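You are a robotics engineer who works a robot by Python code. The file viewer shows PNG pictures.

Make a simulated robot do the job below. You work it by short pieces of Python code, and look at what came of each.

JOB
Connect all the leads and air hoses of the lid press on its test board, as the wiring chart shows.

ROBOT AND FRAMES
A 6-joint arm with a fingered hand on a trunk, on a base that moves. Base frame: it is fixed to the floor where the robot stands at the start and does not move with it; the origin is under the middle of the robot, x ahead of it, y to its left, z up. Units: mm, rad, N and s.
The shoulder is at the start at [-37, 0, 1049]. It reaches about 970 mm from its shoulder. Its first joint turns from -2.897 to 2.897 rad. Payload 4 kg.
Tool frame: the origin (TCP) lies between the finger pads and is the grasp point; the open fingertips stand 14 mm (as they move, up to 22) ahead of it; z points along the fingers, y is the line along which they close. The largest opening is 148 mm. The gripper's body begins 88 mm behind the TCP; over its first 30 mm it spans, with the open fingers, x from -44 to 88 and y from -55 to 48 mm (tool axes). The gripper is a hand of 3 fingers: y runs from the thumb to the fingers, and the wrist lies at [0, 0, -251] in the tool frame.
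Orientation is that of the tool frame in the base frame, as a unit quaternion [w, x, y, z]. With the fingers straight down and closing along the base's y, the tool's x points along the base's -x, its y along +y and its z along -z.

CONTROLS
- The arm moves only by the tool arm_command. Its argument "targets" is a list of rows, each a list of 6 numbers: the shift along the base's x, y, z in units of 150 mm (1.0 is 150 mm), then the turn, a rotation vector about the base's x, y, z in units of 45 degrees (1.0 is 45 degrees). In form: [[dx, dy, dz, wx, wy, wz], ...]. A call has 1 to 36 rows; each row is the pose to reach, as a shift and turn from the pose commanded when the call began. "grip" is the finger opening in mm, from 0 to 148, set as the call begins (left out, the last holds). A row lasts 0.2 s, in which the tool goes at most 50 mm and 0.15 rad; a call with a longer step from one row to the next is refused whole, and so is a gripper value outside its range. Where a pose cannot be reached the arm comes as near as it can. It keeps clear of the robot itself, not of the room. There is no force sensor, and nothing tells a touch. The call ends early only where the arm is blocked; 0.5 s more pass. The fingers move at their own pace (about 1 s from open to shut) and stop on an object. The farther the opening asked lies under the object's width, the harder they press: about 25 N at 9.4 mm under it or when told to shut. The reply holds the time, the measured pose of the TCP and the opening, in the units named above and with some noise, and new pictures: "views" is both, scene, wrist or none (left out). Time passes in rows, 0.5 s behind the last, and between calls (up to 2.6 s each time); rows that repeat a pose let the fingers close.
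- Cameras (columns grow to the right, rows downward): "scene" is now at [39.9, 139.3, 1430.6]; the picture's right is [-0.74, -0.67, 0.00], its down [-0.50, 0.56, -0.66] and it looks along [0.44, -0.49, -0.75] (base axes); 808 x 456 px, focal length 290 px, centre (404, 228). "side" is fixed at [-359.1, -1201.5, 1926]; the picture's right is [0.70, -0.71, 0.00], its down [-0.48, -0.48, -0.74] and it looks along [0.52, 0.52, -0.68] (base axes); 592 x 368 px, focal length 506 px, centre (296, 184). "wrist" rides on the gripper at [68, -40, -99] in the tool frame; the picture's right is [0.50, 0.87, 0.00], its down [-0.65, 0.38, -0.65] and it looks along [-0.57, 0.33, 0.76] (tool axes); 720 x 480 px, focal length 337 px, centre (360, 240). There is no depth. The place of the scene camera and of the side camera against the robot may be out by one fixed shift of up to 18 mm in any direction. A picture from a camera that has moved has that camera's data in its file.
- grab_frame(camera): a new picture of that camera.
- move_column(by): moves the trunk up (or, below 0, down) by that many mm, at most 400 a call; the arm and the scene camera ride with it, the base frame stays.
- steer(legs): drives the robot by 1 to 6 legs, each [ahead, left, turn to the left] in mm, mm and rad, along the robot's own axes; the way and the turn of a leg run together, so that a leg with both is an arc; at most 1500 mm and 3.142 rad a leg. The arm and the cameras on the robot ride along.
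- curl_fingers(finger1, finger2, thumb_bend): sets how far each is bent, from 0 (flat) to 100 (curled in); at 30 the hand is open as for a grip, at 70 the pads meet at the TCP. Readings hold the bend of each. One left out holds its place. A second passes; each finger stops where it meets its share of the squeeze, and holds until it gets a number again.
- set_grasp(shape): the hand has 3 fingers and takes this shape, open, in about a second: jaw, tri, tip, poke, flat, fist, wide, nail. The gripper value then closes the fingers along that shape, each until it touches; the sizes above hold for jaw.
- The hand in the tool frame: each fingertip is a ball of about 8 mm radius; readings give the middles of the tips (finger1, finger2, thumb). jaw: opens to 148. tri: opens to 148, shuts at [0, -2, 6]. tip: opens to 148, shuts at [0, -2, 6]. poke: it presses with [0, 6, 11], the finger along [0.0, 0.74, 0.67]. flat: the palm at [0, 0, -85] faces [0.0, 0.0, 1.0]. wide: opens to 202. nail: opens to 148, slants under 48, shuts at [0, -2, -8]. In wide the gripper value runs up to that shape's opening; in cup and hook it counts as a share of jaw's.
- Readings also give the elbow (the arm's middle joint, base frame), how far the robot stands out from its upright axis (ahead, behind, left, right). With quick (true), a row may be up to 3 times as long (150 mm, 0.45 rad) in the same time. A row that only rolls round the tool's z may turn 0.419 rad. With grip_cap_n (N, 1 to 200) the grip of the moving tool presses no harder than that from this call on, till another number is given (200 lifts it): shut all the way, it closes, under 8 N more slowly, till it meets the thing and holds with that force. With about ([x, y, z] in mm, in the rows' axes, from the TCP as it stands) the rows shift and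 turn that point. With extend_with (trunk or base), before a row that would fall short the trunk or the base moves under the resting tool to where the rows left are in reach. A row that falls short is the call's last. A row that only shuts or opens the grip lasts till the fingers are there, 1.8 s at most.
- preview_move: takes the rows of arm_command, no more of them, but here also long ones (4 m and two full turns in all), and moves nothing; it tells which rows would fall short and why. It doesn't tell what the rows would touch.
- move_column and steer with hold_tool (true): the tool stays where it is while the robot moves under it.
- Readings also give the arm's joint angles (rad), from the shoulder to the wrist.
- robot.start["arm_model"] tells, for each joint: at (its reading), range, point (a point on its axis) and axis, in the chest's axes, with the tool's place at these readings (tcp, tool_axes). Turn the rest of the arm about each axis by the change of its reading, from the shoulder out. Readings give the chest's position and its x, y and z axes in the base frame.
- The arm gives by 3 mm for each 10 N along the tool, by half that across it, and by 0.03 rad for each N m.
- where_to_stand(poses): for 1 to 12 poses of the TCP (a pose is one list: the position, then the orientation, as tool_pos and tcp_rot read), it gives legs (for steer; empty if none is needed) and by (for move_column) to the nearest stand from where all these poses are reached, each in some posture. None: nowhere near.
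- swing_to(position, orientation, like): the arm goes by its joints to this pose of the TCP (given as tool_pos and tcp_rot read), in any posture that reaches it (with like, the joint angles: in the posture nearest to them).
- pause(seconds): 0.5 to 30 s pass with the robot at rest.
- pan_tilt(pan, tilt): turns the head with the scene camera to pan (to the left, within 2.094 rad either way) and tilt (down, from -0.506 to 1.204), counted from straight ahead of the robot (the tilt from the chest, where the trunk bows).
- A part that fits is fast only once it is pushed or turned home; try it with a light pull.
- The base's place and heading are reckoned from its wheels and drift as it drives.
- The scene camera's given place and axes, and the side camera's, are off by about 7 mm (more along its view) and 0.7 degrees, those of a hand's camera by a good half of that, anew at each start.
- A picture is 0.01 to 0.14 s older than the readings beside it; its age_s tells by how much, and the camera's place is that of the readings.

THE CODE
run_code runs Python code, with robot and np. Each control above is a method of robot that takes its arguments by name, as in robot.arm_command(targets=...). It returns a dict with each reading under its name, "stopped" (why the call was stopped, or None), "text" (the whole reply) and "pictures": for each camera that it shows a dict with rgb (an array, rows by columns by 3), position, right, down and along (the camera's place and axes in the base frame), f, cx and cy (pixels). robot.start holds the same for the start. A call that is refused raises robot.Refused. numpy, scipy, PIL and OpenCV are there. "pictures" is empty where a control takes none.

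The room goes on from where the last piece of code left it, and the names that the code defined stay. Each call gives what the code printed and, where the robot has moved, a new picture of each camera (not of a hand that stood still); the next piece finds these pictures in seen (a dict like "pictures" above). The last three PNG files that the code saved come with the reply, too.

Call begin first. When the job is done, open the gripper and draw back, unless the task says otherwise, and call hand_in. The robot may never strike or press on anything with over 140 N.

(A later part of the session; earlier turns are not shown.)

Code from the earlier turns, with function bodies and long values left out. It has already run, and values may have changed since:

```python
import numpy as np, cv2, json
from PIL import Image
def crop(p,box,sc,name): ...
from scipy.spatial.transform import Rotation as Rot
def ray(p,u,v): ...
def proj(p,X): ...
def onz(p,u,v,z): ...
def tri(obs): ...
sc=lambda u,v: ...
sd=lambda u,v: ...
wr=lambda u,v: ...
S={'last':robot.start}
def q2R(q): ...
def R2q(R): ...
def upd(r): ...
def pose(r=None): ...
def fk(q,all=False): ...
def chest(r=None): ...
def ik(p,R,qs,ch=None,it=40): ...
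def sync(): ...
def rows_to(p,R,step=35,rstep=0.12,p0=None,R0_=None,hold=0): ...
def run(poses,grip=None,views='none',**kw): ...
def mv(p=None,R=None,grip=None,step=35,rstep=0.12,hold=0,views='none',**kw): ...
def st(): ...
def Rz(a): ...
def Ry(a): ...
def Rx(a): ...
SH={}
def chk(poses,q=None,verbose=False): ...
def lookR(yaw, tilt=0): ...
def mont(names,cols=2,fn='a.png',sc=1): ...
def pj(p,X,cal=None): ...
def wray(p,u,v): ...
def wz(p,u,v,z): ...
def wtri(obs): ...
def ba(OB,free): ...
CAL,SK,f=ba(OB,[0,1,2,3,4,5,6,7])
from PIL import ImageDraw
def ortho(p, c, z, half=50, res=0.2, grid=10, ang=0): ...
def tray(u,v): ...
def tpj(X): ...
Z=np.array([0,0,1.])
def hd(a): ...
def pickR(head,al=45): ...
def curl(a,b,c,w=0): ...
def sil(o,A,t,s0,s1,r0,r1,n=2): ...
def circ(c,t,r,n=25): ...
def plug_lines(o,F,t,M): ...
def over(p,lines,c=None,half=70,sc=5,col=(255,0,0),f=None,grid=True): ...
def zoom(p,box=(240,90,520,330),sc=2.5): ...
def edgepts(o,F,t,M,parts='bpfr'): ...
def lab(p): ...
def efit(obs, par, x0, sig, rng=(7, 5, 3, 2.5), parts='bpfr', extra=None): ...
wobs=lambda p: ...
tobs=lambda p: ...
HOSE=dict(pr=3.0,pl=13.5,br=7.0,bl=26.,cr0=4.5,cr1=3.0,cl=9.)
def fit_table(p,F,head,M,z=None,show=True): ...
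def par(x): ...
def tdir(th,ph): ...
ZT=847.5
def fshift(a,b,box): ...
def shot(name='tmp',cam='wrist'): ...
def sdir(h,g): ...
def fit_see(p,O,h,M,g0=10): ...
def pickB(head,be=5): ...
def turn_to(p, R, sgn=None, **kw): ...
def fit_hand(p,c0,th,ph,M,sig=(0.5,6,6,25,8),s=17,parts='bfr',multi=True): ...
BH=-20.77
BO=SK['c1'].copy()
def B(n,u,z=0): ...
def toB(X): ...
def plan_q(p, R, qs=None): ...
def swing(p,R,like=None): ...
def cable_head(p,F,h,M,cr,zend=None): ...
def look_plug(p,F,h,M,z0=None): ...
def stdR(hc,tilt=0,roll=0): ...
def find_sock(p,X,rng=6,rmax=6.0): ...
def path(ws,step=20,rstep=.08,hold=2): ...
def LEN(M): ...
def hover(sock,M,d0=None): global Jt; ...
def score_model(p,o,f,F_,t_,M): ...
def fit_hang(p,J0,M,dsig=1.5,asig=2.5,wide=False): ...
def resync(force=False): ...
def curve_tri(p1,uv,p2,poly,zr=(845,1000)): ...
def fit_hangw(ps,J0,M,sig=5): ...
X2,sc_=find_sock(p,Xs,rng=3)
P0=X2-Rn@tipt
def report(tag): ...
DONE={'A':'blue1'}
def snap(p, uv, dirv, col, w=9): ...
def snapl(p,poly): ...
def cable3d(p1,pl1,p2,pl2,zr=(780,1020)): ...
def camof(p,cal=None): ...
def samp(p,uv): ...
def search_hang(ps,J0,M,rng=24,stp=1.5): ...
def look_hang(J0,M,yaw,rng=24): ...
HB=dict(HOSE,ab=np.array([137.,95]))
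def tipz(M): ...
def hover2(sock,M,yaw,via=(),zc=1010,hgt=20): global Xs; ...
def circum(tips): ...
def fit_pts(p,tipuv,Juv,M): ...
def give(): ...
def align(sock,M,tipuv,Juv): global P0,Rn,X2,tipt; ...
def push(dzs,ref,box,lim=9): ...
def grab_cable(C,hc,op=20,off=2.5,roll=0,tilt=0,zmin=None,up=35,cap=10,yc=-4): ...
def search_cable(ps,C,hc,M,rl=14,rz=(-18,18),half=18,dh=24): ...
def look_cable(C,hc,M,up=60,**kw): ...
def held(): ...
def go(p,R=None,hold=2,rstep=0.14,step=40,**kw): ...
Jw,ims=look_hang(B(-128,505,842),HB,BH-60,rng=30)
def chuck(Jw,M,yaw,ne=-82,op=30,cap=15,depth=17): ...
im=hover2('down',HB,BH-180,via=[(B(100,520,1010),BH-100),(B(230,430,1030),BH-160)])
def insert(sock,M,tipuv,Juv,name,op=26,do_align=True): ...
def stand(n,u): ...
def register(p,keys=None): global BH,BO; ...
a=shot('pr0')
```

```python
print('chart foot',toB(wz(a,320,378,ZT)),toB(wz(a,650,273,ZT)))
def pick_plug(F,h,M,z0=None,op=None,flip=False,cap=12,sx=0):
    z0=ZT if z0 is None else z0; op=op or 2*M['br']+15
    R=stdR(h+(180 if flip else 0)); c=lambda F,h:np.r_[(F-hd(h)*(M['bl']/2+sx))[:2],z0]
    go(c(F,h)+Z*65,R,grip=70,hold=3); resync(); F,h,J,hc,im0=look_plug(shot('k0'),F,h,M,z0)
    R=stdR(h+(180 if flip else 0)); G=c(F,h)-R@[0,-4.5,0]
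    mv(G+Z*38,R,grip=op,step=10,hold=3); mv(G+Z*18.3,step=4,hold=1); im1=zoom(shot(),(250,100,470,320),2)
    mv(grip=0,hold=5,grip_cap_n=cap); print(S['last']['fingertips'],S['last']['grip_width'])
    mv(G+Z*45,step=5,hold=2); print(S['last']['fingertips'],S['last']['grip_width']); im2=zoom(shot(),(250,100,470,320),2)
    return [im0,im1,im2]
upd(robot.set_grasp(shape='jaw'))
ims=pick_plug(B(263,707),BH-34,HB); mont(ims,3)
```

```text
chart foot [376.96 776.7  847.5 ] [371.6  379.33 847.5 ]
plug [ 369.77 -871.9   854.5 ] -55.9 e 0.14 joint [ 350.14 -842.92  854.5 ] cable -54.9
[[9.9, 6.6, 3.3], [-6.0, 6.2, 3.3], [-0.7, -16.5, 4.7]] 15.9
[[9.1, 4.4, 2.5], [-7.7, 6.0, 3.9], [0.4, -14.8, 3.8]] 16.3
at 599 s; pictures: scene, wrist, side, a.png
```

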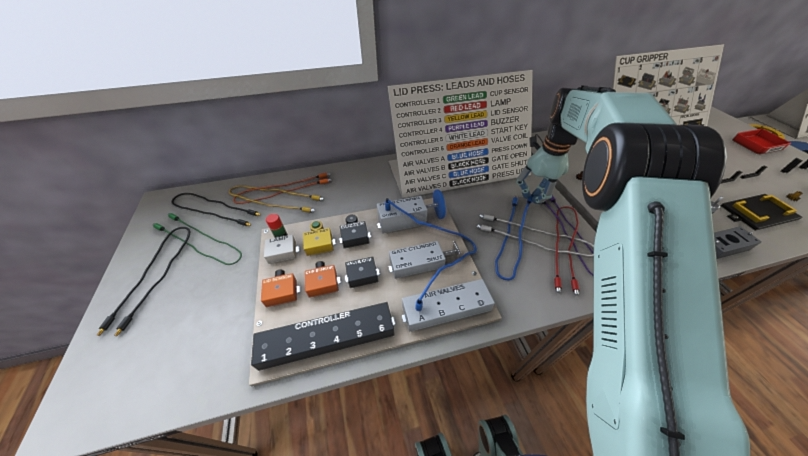

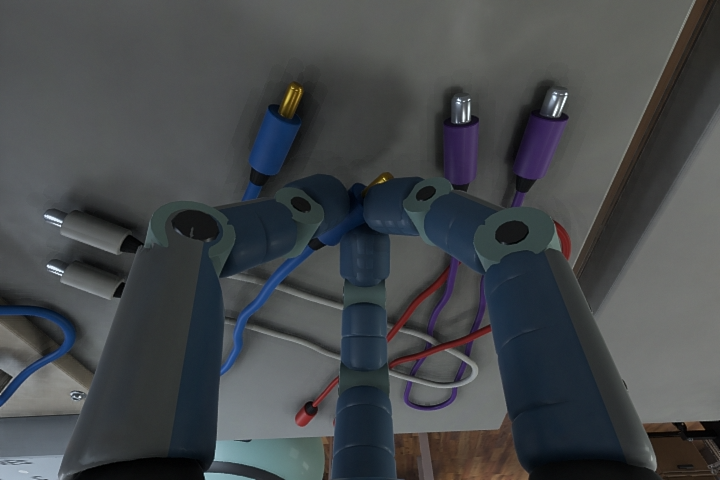

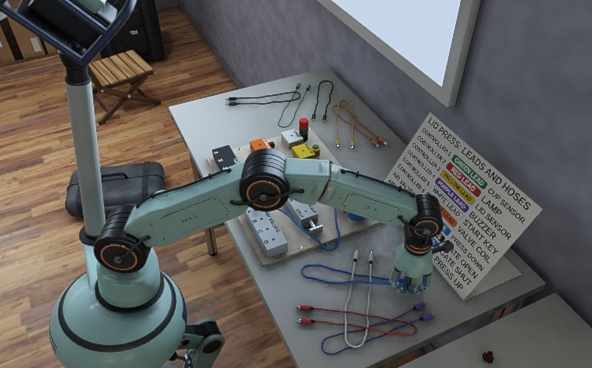

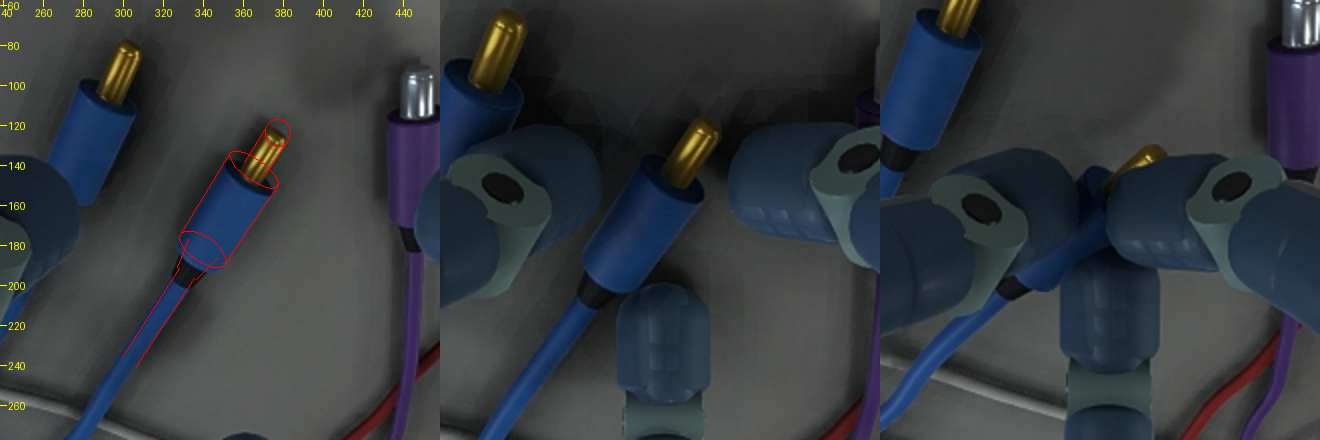

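```python
def stage(M,u,h_end,via=(),nJ=-128,zc=90,n0=-20,flip=False):
    # plug held by its sleeve; J ends at (nJ,u)
    R=stdR(h_end+(180 if flip else 0)); Jo=np.array([(1 if flip else -1)*(M['bl']/2+M['cl']),-7,0]); off=R@Jo
    ws=[(np.r_[S['p'][:2],ZT+zc],S['R'])]+[(p,stdR(h+(180 if flip else 0))) for p,h in via]+[(B(n0,u,ZT+55)-off,R),(B(-85,u,ZT+30)-off,R),(B(nJ,u,ZT+21)-off,R)]
    run(path(ws,step=14,hold=3)); resync(); st(); print(S['last']['grip_width']); a=shot('sd','side'); w=zoom(shot(),(200,60,520,380),1.2)
    mv(grip=44,hold=6); mv(S['p']+Z*50,step=10,hold=1); return w
w=stage(HB,545,BH-120,via=[(B(120,650,ZT+110),BH-80),(B(30,570,ZT+90),BH-120)])
Jw,ims=look_hang(B(-126,545,840),HB,BH-60,rng=30); mont(ims); mont([w],1,'b.png')
```

```text
Traceback (most recent call last):
  File "code79", line 8, in <module>
    w=stage(HB,545,BH-120,via=[(B(120,650,ZT+110),BH-80),(B(30,570,ZT+90),BH-120)])
  File "code79", line 6, in stage
    run(path(ws,step=14,hold=3)); resync(); st(); print(S['last']['grip_width']); a=shot('sd','side'); w=zoom(shot(),(200,60,520,380),1.2)
        ~~~~^^^^^^^^^^^^^^^^^^^
  File "code35", line 21, in path
    if c[0]<0.02 or c[1]>0.45: raise Exception('bad path %s'%(c,))
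                               ^^^^^^^^^^^^^^^^^^^^^^^^^^^^^^^^^^^
Exception: bad path (np.float64(-0.1435445920990892), np.float64(0.0960619939739411), array([ 0.71, -0.03,  0.  ,  2.6 ,  0.27,  0.45,  2.72]))
at 599 s; pictures: none, as the robot has not moved
```

```python
w=stage(HB,585,BH-120,via=[(B(120,650,ZT+110),BH-80),(B(30,590,ZT+90),BH-120)])
Jw,ims=look_hang(B(-126,585,840),HB,BH-60,rng=30); mont(ims); mont([w],1,'b.png')
```

```text
Traceback (most recent call last):
  File "code80", line 2, in <module>
    w=stage(HB,585,BH-120,via=[(B(120,650,ZT+110),BH-80),(B(30,590,ZT+90),BH-120)])
  File "code79", line 6, in stage
    run(path(ws,step=14,hold=3)); resync(); st(); print(S['last']['grip_width']); a=shot('sd','side'); w=zoom(shot(),(200,60,520,380),1.2)
        ~~~~^^^^^^^^^^^^^^^^^^^
  File "code35", line 21, in path
    if c[0]<0.02 or c[1]>0.45: raise Exception('bad path %s'%(c,))
                               ^^^^^^^^^^^^^^^^^^^^^^^^^^^^^^^^^^^
Exception: bad path (np.float64(-0.09291330722776081), np.float64(0.0960619939739411), array([0.82, 0.03, 0.  , 2.53, 0.29, 0.47, 2.6 ]))
at 599 s; pictures: none, as the robot has not moved
```

```python
def stand(n,u,hold=False):
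    x,y,h=S['last']['robot x, y, heading']; d=B(n,u)[:2]-[x,y]; c,s_=np.cos(h),np.sin(h)
    a=dict(hold_tool=True) if hold else {}
    r=upd(robot.steer(legs=[[float(c*d[0]+s_*d[1]),float(-s_*d[0]+c*d[1]),0]],**a)); sync(); x,y,h=r['robot x, y, heading']; print('stand',toB([x,y,0]),h)
run(path([(S['p']+Z*45,S['R']),(B(110,630,ZT+110),stdR(BH-80))],step=14))
stand(-305,240,hold=True); st()
w=stage(HB,550,BH-120,via=[(B(30,570,ZT+90),BH-120)])
Jw,ims=look_hang(B(-126,550,840),HB,BH-60,rng=30); mont(ims); mont([w],1,'b.png')
```

```text
stand [-296.58  239.79    0.  ] -0.364
t 607.3 pos [ 255.6 -750.7  958.8] err [0. 0. 0.] rerr [0. 0. 0.] g 15.6 q [0.756, 0.539, 0.0, 1.323, 0.131, 1.143, 2.164]
t 613.2 pos [  39.4 -599.2  867.1] err [ 0.06  0.1  -1.4 ] rerr [-0.11 -0.04  0.21] g 0.0 q [1.07, 0.25, 0.0, 2.234, 0.286, 0.586, 2.363]
0.0
J [  42.7  -606.36  867.72] B [-139.4   570.94  867.72] lean [-0.01 -0.76] score [np.float32(4.3), np.float32(8.0)]
at 628 s; pictures: scene, wrist, side, a.png, b.png
```

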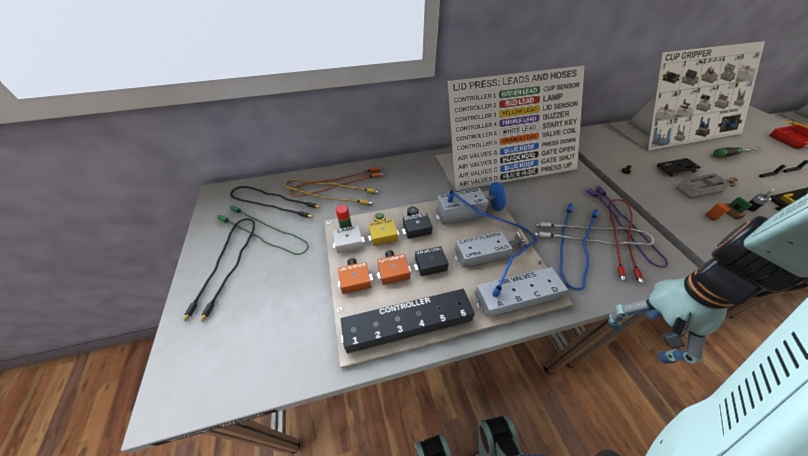

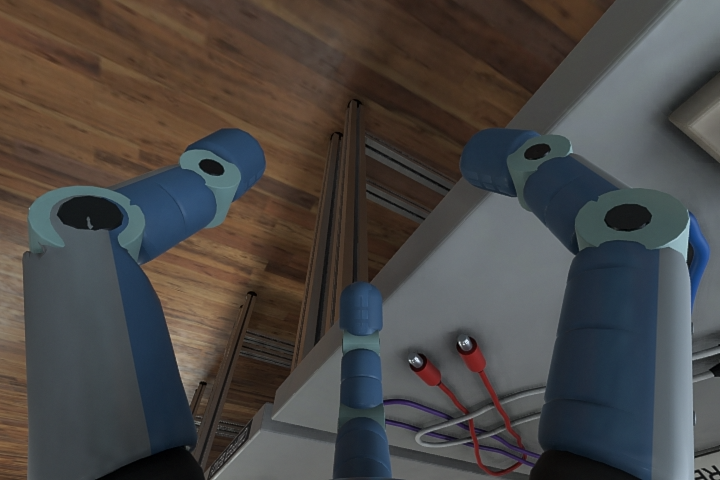

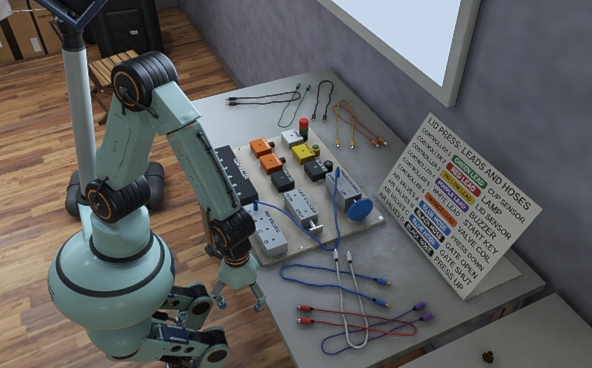

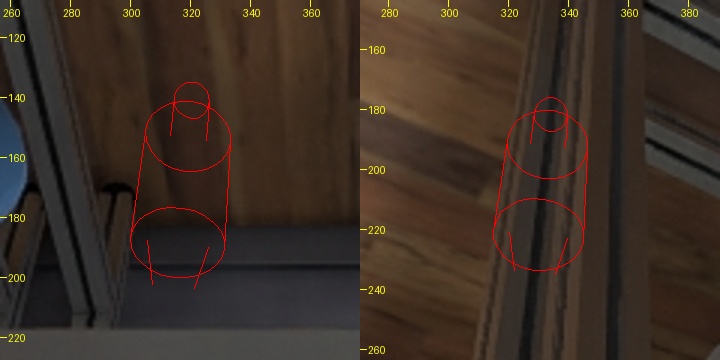

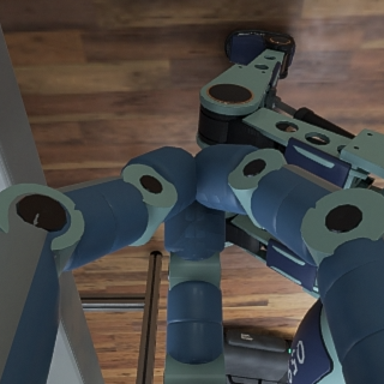

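```python
mv(S['p']+Z*120); upd(robot.set_grasp(shape='wide'))
go(B(70,330,1070),lookR(BH,10),hold=3); resync(); register(shot('reg'))
def survey(n,u,yaw=None,half=(200,190),z=1070,res=.45,tilt=20):
    go(B(n-30,u,z),lookR(BH if yaw is None else yaw,tilt),hold=3); resync(); a=shot('pr0')
    return grid_ortho(a,n,u,ZT+5,half,res)
def grid_ortho(p,n,u,z,half,res,step=20):
    im=ortho(p,B(n,u),z,half=half,res=res,ang=BH,grid=0);I=Image.fromarray(im);d=ImageDraw.Draw(I)
    for v in range(int(np.ceil((n-half[0])/step)*step),int(n+half[0]),step):
        y=(n+half[0]-v)/res;d.line([(0,y),(7,y)],fill=(255,0,0));d.text((9,y-5),str(v),fill=(255,60,60))
    for v in range(int(np.ceil((u-half[1])/step)*step),int(u+half[1]),step):
        x=(v-u+half[1])/res;d.line([(x,0),(x,7)],fill=(255,0,0));d.text((x-8,9),str(v),fill=(255,60,60))
    for v in range(-500,900,100):
        for w_ in range(-500,1000,100):
            y=(n+half[0]-v)/res;x=(w_-u+half[1])/res;d.line([(x-4,y),(x+4,y)],fill=(255,255,0));d.line([(x,y-4),(x,y+4)],fill=(255,255,0))
    return np.array(I)
mont([survey(110,620,half=(170,190))],1)
```

```text
register 12 shift [ 1.23 -1.03] turn 0.01
at 634 s; pictures: scene, wrist, side, a.png
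```

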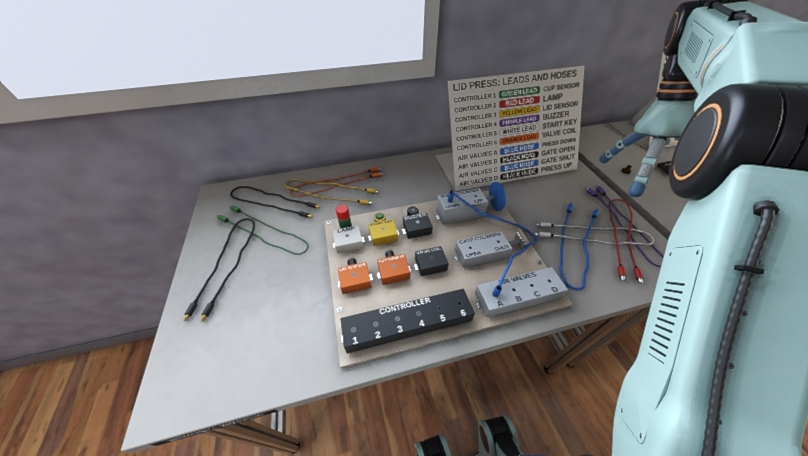

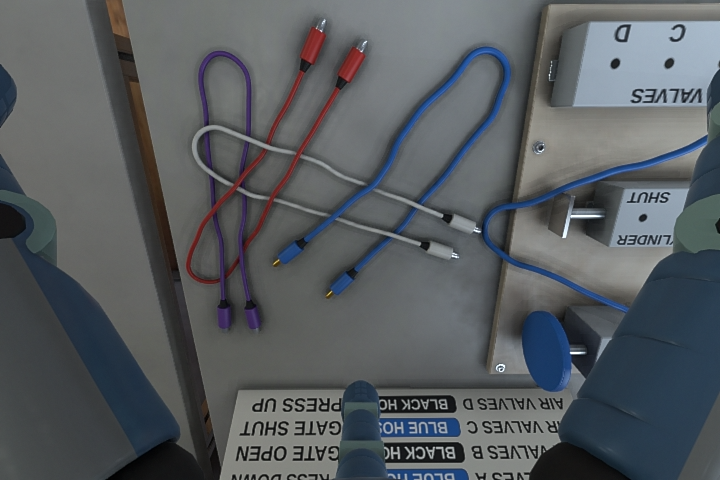

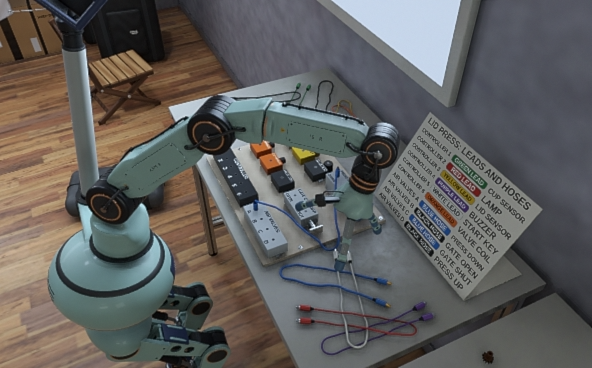

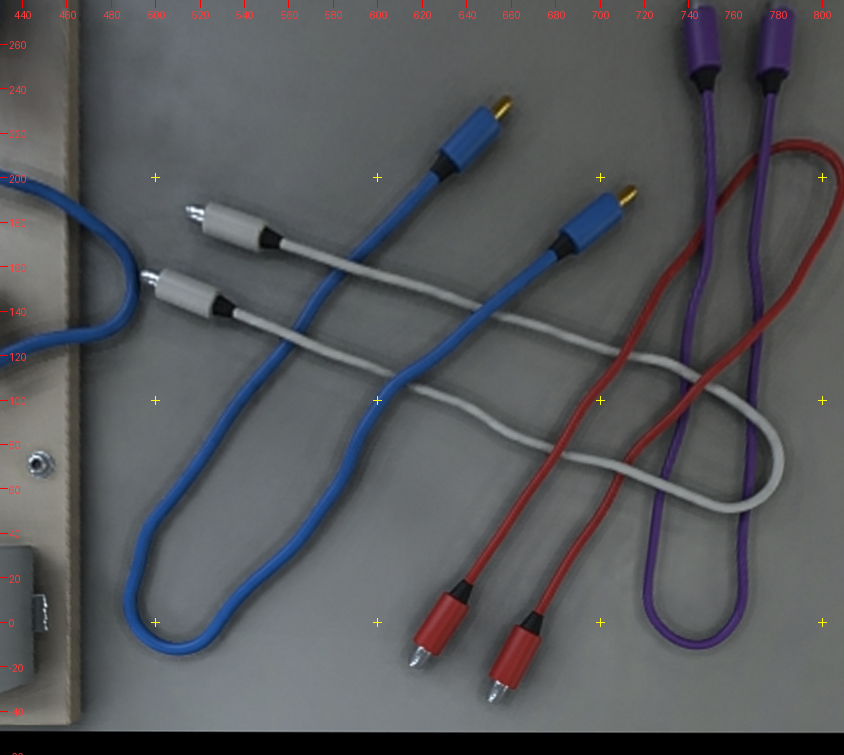

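```python
def pick_cord(F,h,M,z0=None,flip=False,op=20,cap=10,stub=24,dz=0):
    z0=ZT if z0 is None else z0; fl=180 if flip else 0; sg=-1 if flip else 1
    J=np.r_[(F-hd(h)*(M['bl']+M['cl']))[:2],z0]
    go(J+Z*75-hd(h)*(-10 if flip else 10),stdR(h+fl),grip=90,hold=3); resync(); F,h,J,hc,im0=look_plug(shot('k0'),F,h,M,z0)
    R=stdR(hc+fl); G=np.r_[J[:2],z0]-R@[sg*stub,-4,0]
    mv(G+Z*38,R,grip=op,step=10,hold=3); mv(G+Z*(18.3+dz),step=4,hold=1); e,p=give(); im1=zoom(p,(250,100,470,320),2)
    mv(grip=0,hold=4,grip_cap_n=cap); print('give',e,S['last']['fingertips'])
    mv(G+Z*45,step=5,hold=2); ok=held(); im2=zoom(shot(),(250,100,470,320),2)
    mont([im0,im1,im2],3,'b.png',sc=.8)
    if not ok: raise Exception('not held')
    return hc
def carry(ws,step=14,rstep=.07):
    for w_ in ws:
        run(path([w_],step=step,rstep=rstep,hold=0))
        if not held(): raise Exception('lost')
    resync()
def drop_hang(M,J0,rng=30,yaw=None):
    mv(hold=2); mv(grip=16,hold=3); mv(grip=44,hold=4); mv(S['p']+Z*50,step=10,hold=1)
    Jw,ims=look_hang(J0,M,BH-60 if yaw is None else yaw,rng=rng); mont(ims); return Jw
upd(robot.set_grasp(shape='jaw'))
hc=pick_cord(B(187,706),BH-54,HB,flip=True)
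f=lambda h:stdR(h+180)
carry([(B(130,680,ZT+100),f(BH-60)),(B(20,700,ZT+120),f(BH-100)),(B(-80,640,ZT+90),f(BH-140)),(B(-108,590,ZT+50),f(BH-155)),(B(-108,585,ZT+20),f(BH-155))])
```

```text
plug [ 300.23 -849.74  854.5 ] -71.8 e 0.08 joint [ 289.3  -816.49  854.5 ] cable -72.8
give [0.   0.08 1.19] [[3.9, 2.8, 6.7], [-4.1, 2.1, 7.3], [-0.1, -14.3, 6.0]]
tip radii [ 5.26  4.61 14.3 ]
tip radii [ 5.26  4.61 14.3 ]
tip radii [ 5.26  4.42 14.3 ]
tip radii [ 5.58  4.55 14.3 ]
tip radii [ 5.58  4.55 14.3 ]
tip radii [ 5.58  4.55 14.3 ]
at 654 s; pictures: scene, wrist, side, b.png
```

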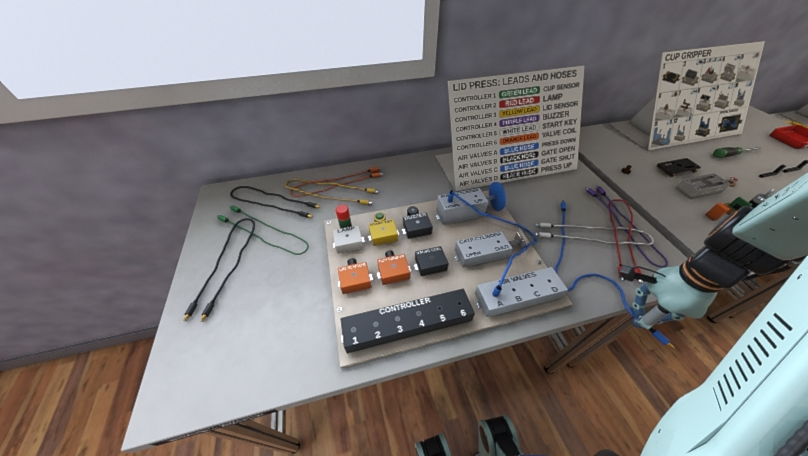

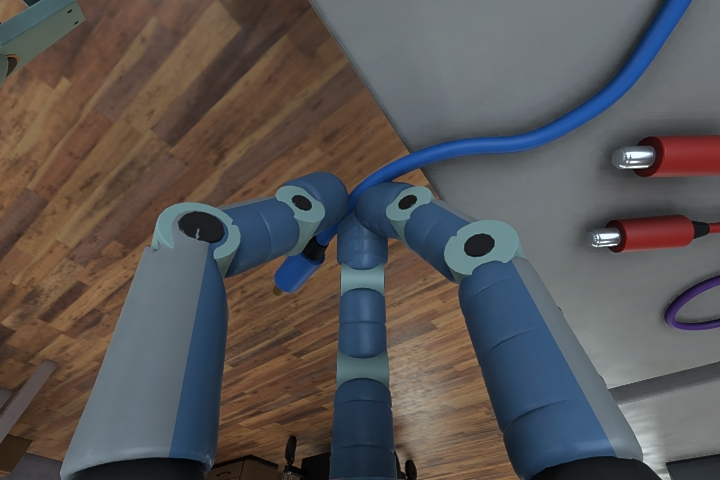

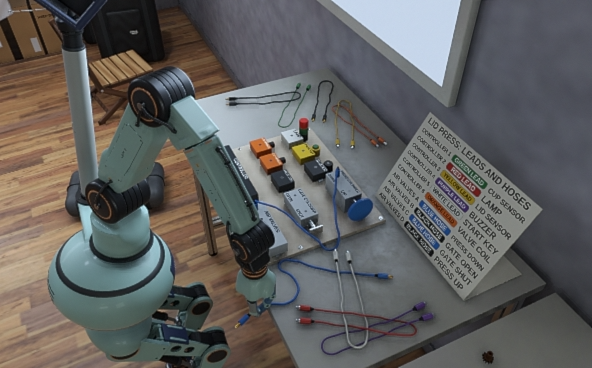

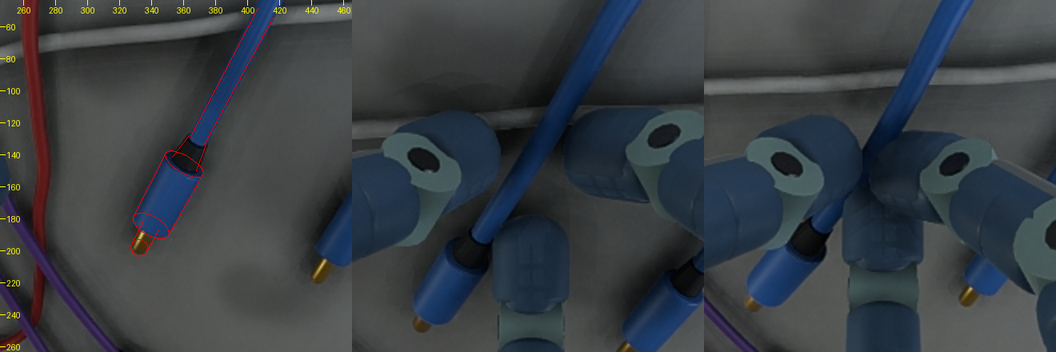

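```python
p0,R0s=S['p'].copy(),S['R'].copy(); ims=[]
ax=R0s@np.array([-.866,-.5,0]); ay=np.cross(Z,ax)
mv(p0+Z*30,step=8,hold=2); ims.append(zoom(shot(),(220,120,440,340),1.8))
for v in (ax*.55,-ax*.55,ay*.5,ax*0):
    run(path([(p0+Z*30,Rot.from_rotvec(v).as_matrix()@R0s)],hold=4)); ims.append(zoom(shot(),(220,120,440,340),1.8))
mont(ims,3)
```

```text
at 666 s; pictures: scene, wrist, side, a.png
```

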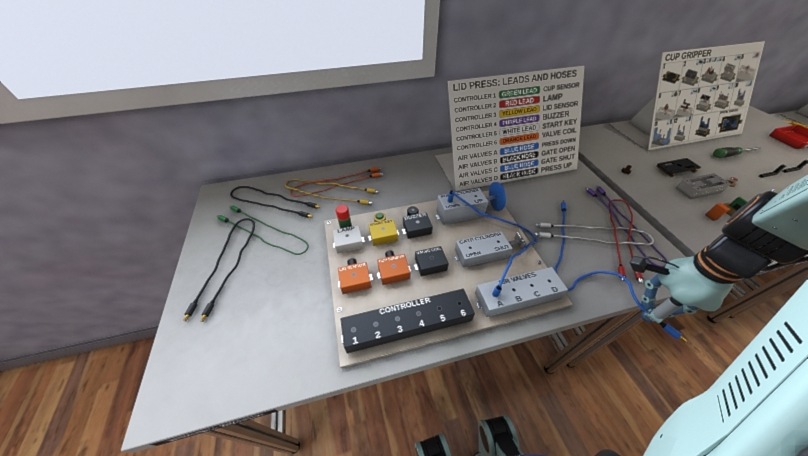

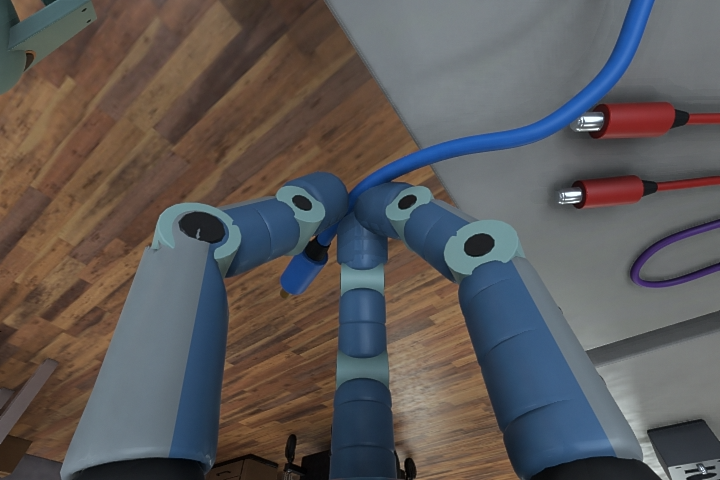

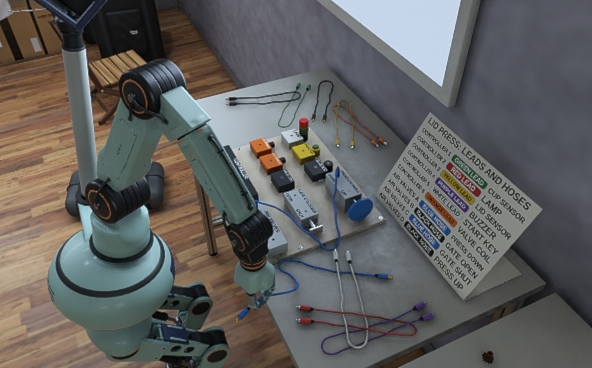

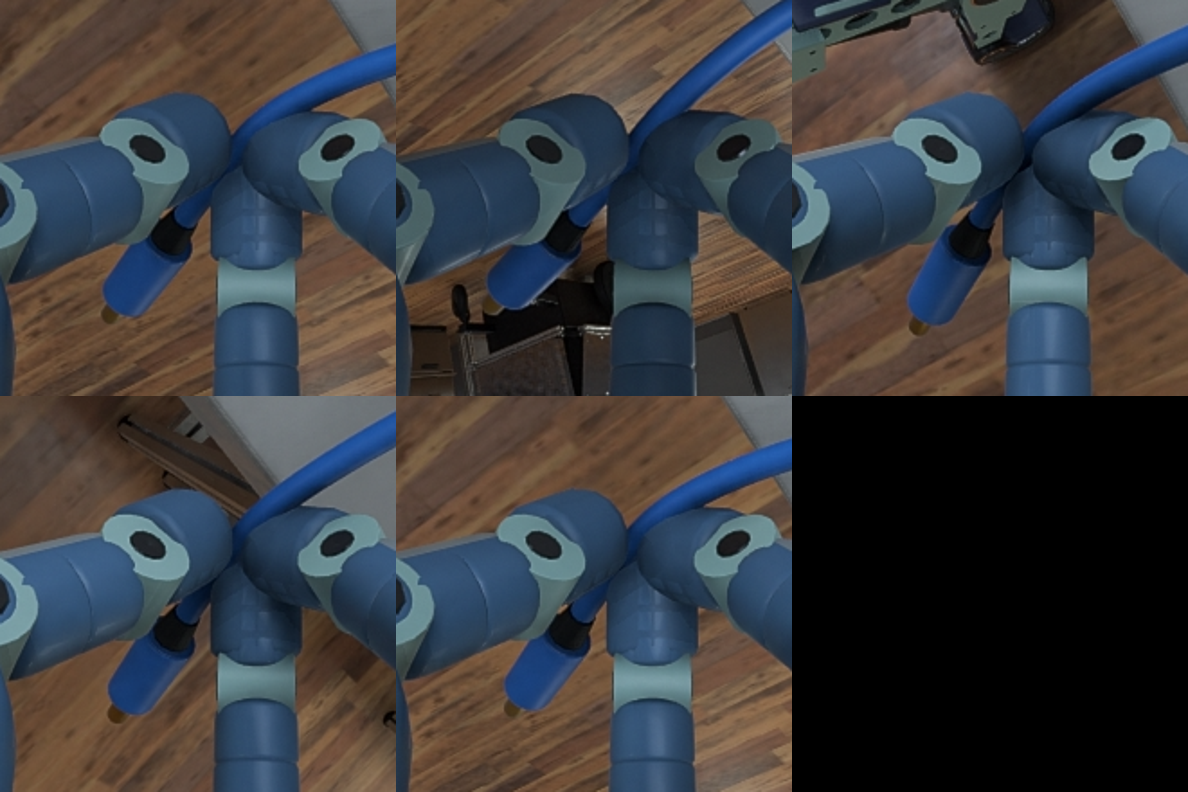

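```python
ims=[]
for v in (ay*.75,ay*1.0,ay*.3,ax*0):
    try: run(path([(p0+Z*30,Rot.from_rotvec(v).as_matrix()@R0s)],hold=5))
    except Exception as e: print(e); continue
    ims.append(zoom(shot(),(220,120,440,340),1.6)); ims.append(zoom(shot('sd','side'),(190,260,300,370),3.2)); st()
mont(ims,4)
```

```text
t 669.5 pos [  67.9 -633.   896.7] err [-0.39 -1.18 -0.8 ] rerr [-0.24  0.15 -0.12] g 1.4 q [1.407, 0.33, 0.0, 2.388, 1.485, 0.894, -1.541]
t 671.4 pos [  68.5 -632.5  896.8] err [ 0.21 -0.68 -0.7 ] rerr [ 0.04 -0.03  0.14] g 1.4 q [1.497, 0.482, 0.0, 2.416, 1.62, 1.155, -1.813]
t 674.3 pos [  67.4 -632.   896.6] err [-0.89 -0.18 -0.9 ] rerr [0.24 0.   0.02] g 1.4 q [1.182, 0.22, 0.0, 2.232, 0.791, 0.627, -0.679]
t 676.2 pos [  67.3 -632.   897.1] err [-0.99 -0.18 -0.4 ] rerr [-0.01  0.23 -0.17] g 1.4 q [1.023, 0.253, 0.0, 2.087, 0.229, 0.719, -0.051]
at 676 s; pictures: scene, wrist, side, a.png
```

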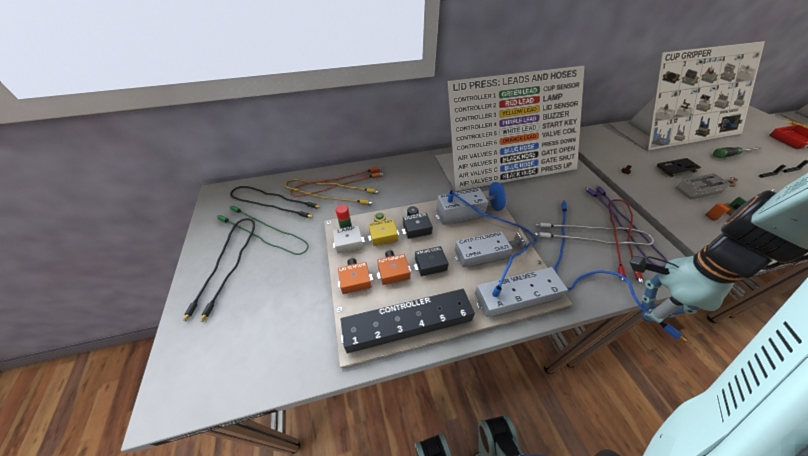

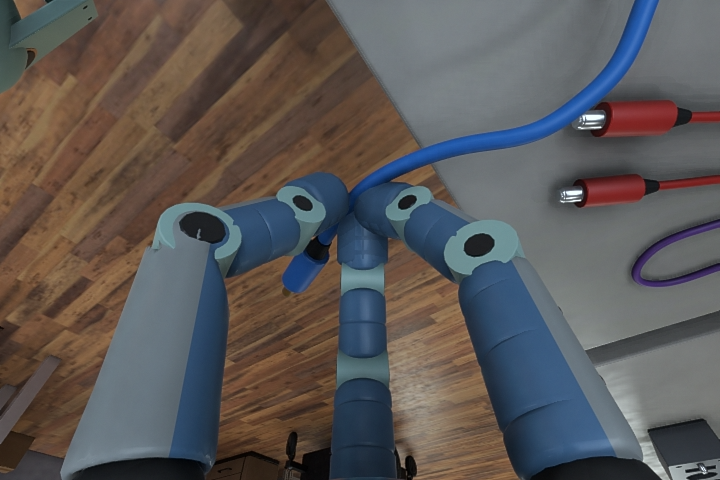

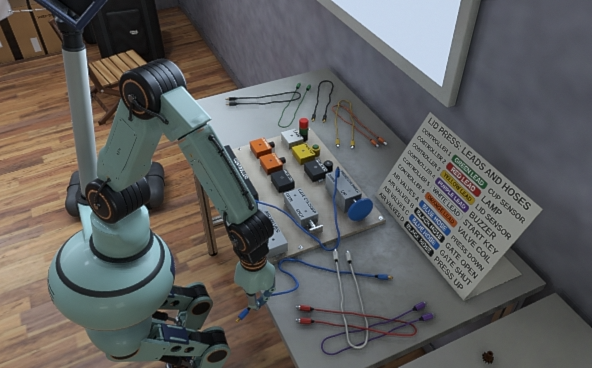

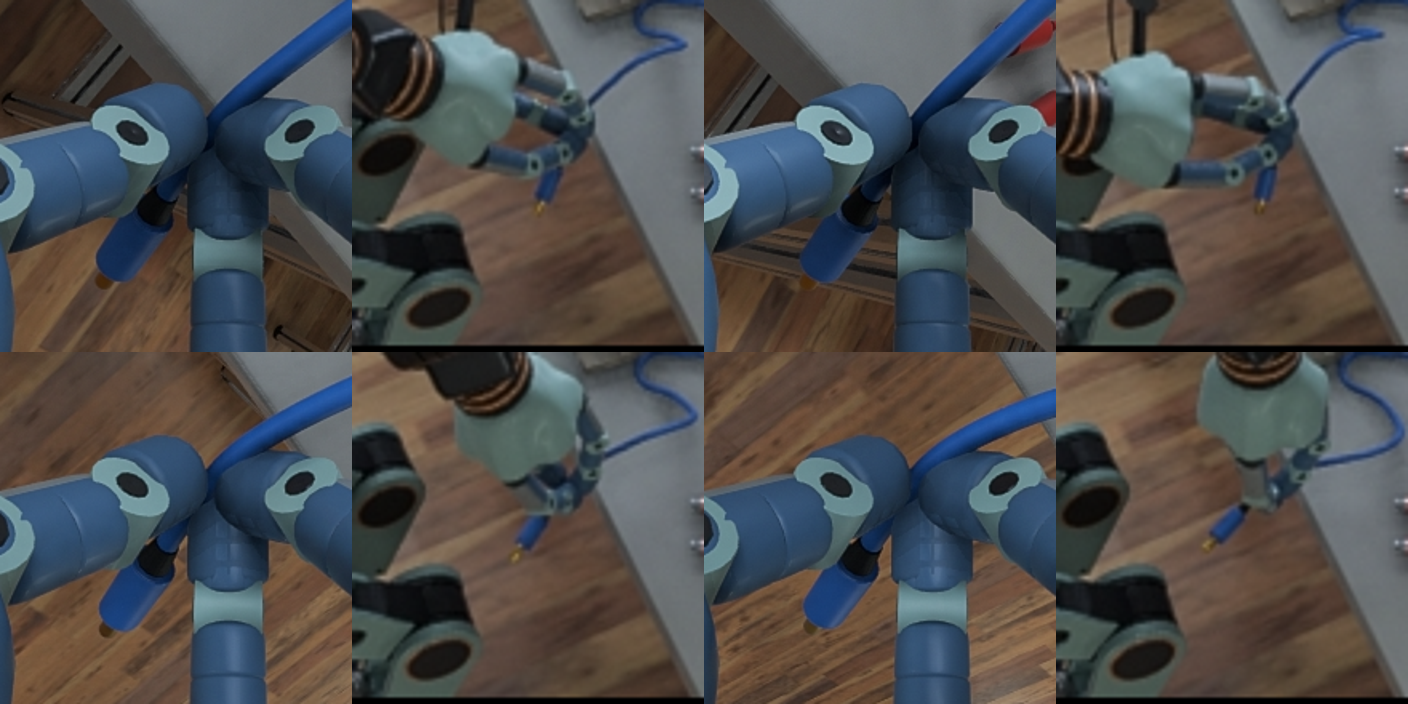

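```python
ims=[]
carry([(B(-80,580,ZT+130),f(BH-155)),(B(45,450,ZT+130),f(BH-155)),(B(55,447,930),f(BH-155))])
mv(hold=8); ims.append(zoom(shot(),(200,100,460,360),2)); ims.append(zoom(shot('sd','side'),(220,170,350,300),4))
mont(ims)
```

```text
tip radii [ 5.71  4.6  14.3 ]
tip radii [ 5.22  4.6  14.3 ]
tip radii [ 5.22  5.27 14.3 ]
at 685 s; pictures: scene, wrist, side, a.png
```

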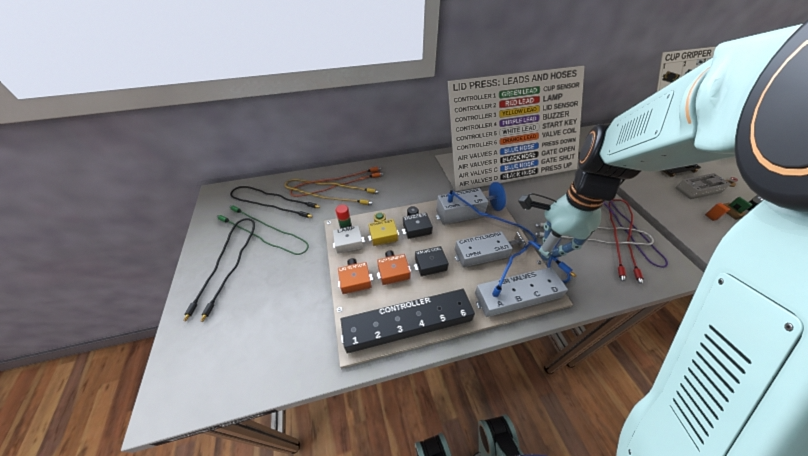

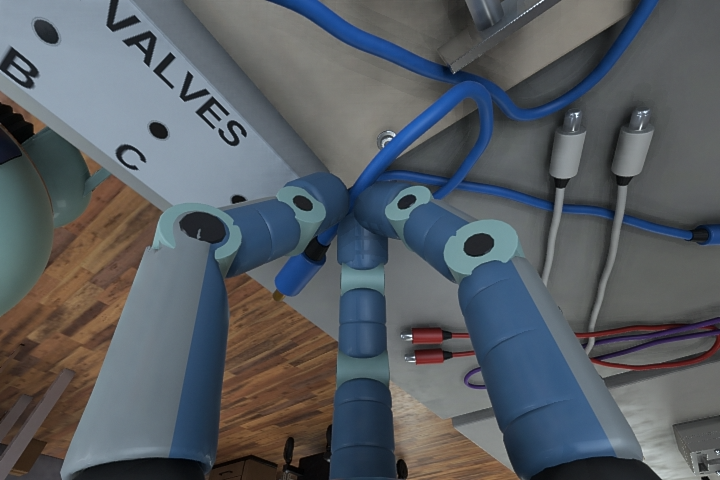

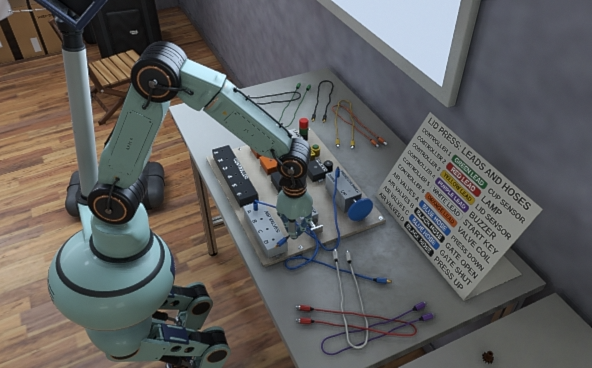

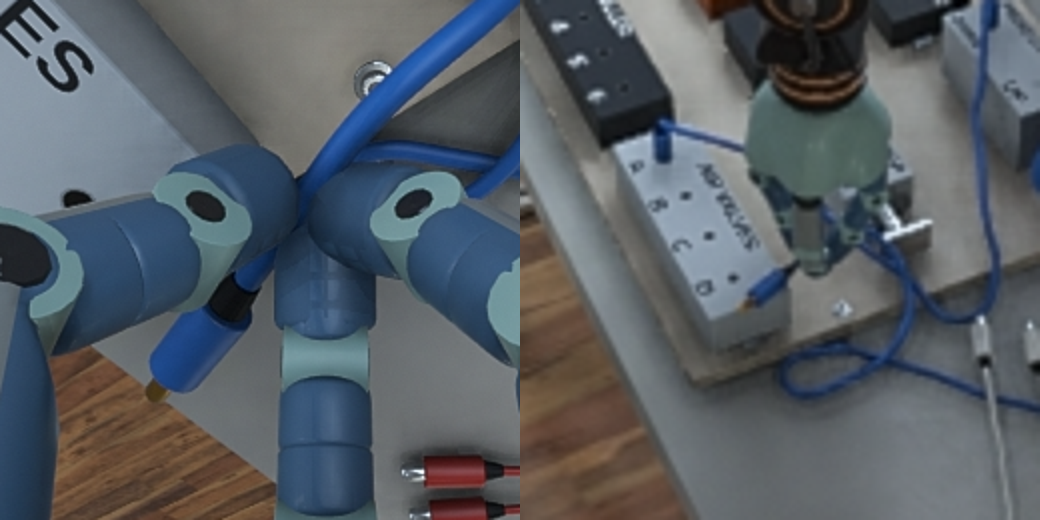

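```python
import inspect, time
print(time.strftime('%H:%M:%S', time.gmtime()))
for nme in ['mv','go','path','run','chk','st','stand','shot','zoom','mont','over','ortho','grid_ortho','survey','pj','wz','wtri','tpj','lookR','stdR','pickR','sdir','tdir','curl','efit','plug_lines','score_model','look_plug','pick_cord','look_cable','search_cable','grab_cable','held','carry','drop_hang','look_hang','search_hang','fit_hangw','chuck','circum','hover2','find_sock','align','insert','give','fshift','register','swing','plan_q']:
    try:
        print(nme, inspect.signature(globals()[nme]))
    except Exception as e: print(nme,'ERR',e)
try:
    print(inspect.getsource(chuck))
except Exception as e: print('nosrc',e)
print(HOSE, HB)
p=shot('w0','wrist'); q=shot('s0','scene')
st()
mont([p['rgb'],q['rgb']],1,'a.png',1)
```

```text
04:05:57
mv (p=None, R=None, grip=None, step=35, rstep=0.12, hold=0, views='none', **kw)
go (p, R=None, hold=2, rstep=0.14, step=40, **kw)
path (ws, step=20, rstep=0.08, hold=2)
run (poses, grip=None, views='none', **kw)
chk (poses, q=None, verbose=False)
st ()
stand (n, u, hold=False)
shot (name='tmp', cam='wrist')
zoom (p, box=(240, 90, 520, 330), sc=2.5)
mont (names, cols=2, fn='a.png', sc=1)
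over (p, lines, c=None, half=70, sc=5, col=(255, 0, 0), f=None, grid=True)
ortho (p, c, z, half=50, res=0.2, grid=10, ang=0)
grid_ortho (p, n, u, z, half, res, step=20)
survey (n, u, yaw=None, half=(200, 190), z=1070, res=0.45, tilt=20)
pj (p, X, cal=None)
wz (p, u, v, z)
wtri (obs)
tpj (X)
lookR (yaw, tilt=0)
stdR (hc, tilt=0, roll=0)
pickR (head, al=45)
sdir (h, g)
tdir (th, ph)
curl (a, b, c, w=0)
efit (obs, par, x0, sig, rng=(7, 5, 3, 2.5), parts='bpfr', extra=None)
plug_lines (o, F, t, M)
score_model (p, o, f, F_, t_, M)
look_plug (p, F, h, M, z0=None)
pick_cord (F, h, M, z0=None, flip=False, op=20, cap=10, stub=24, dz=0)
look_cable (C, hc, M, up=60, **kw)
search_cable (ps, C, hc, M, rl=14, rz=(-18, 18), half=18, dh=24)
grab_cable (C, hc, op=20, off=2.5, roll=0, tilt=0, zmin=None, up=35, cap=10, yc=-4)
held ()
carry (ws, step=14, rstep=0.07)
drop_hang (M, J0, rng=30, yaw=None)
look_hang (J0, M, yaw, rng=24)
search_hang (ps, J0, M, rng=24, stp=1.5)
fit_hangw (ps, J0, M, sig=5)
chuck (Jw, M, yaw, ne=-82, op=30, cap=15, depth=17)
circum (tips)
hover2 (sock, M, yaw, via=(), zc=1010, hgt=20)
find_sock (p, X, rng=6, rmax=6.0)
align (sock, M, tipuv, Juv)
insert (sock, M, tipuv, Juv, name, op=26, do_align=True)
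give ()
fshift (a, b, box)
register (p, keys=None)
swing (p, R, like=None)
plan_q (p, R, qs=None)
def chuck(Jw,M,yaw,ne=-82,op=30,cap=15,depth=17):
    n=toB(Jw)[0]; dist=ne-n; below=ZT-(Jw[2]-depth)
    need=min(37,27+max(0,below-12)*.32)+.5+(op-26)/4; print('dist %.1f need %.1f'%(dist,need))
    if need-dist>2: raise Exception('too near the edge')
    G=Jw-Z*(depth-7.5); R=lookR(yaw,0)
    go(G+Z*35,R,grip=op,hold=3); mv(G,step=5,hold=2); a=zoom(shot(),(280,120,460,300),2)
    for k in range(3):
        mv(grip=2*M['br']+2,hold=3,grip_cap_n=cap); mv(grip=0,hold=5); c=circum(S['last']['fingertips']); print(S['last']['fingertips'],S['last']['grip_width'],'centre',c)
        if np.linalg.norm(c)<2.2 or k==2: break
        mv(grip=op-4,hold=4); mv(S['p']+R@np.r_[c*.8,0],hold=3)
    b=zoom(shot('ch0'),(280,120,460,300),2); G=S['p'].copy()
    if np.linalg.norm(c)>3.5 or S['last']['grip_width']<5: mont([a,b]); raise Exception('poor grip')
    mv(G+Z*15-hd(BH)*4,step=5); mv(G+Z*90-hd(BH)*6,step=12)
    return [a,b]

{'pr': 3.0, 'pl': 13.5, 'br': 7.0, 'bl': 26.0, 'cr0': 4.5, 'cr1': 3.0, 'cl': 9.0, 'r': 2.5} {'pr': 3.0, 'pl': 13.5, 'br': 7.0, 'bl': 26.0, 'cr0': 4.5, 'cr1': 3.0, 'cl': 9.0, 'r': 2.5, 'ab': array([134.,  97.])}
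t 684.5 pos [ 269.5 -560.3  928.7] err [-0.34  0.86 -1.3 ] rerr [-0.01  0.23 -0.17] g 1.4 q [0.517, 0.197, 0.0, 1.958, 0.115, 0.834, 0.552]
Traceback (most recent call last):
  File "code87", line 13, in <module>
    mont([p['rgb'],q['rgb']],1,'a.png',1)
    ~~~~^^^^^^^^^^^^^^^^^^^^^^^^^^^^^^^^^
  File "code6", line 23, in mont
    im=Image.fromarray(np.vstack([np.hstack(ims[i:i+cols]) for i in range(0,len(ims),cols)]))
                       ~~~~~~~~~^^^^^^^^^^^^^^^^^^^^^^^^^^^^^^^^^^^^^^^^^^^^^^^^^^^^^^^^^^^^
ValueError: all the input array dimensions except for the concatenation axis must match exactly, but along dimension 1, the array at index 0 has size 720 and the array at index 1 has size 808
at 685 s; pictures: none, as the robot has not moved
```

```python
Image.fromarray(p['rgb']).save('a.png'); Image.fromarray(q['rgb']).save('b.png')
```

```text
at 685 s; pictures: a.png, b.png
```

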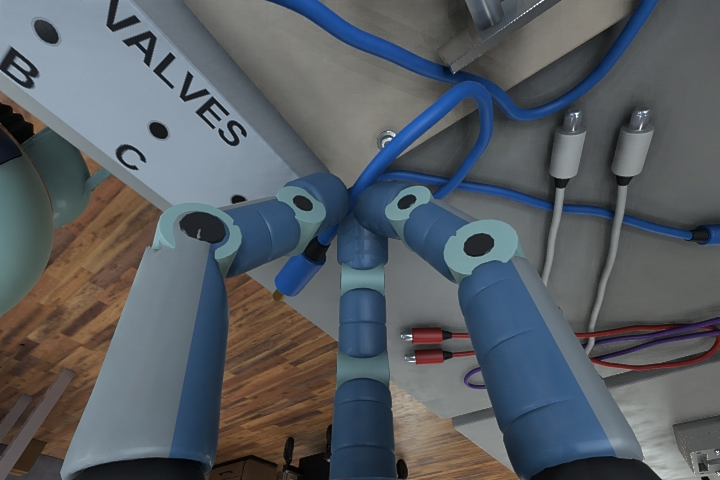

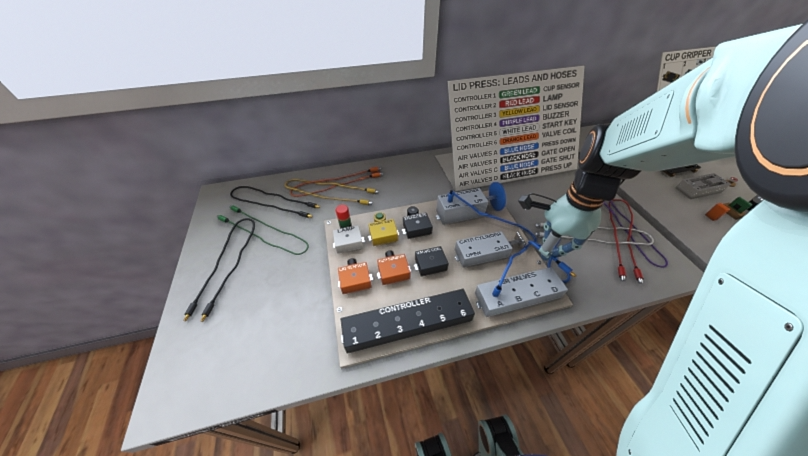

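```python
p=SH['w0']
print(tpj(np.array([[-24,-4,9],[-59,-4,13],[-72,-4,14]])))
Image.fromarray(over(p,[np.array([[-24,-4,9],[-59,-4,13],[-72,-4,14.]])],c=(310,255),half=70,sc=5,f=tpj)).save('a.png')
f=lambda h:stdR(h+180)
def Rp(h,pit,roll=0,flip=True):
    R=stdR(h+180) if flip else stdR(h)
    return Rot.from_rotvec(hd(h+90)*np.radians(pit)).as_matrix()@Rot.from_rotvec(hd(h)*np.radians(roll)).as_matrix()@R
for h in (-155,-180,-200,-230,-270):
    try:
        ps=path([(B(10,545,960),Rp(BH+h,0)),(B(10,545,960),Rp(BH+h,60))]); print(h,chk(ps))
    except Exception as e: print(h,e)
```

```text
[[327.36 252.66]
 [296.63 291.87]
 [287.08 304.6 ]]
-155 (np.float64(0.4727862059292769), np.float64(0.11326892143030506), array([ 1.22,  0.43,  0.  ,  2.09,  1.32,  1.31, -1.01]))
-180 (np.float64(0.1719426764804064), np.float64(0.16535929028520863), array([ 1.18,  0.27,  0.  ,  2.39,  1.76,  1.09, -1.07]))
-200 bad path (np.float64(-0.008970876030486519), np.float64(0.26670473756061563), array([ 1.03,  0.16,  0.  ,  2.57,  2.27,  0.93, -1.17]))
-230 bad path (np.float64(-0.07055105867984723), np.float64(0.751709369279572), array([ 0.61,  0.07,  0.  ,  2.64,  0.28, -0.74,  1.59]))
-270 bad path (np.float64(-1.1847342600414716), np.float64(0.18475439452317), array([ 0.26,  0.22,  0.  ,  2.3 , -1.52,  0.96,  4.19]))
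at 685 s; pictures: a.png
```

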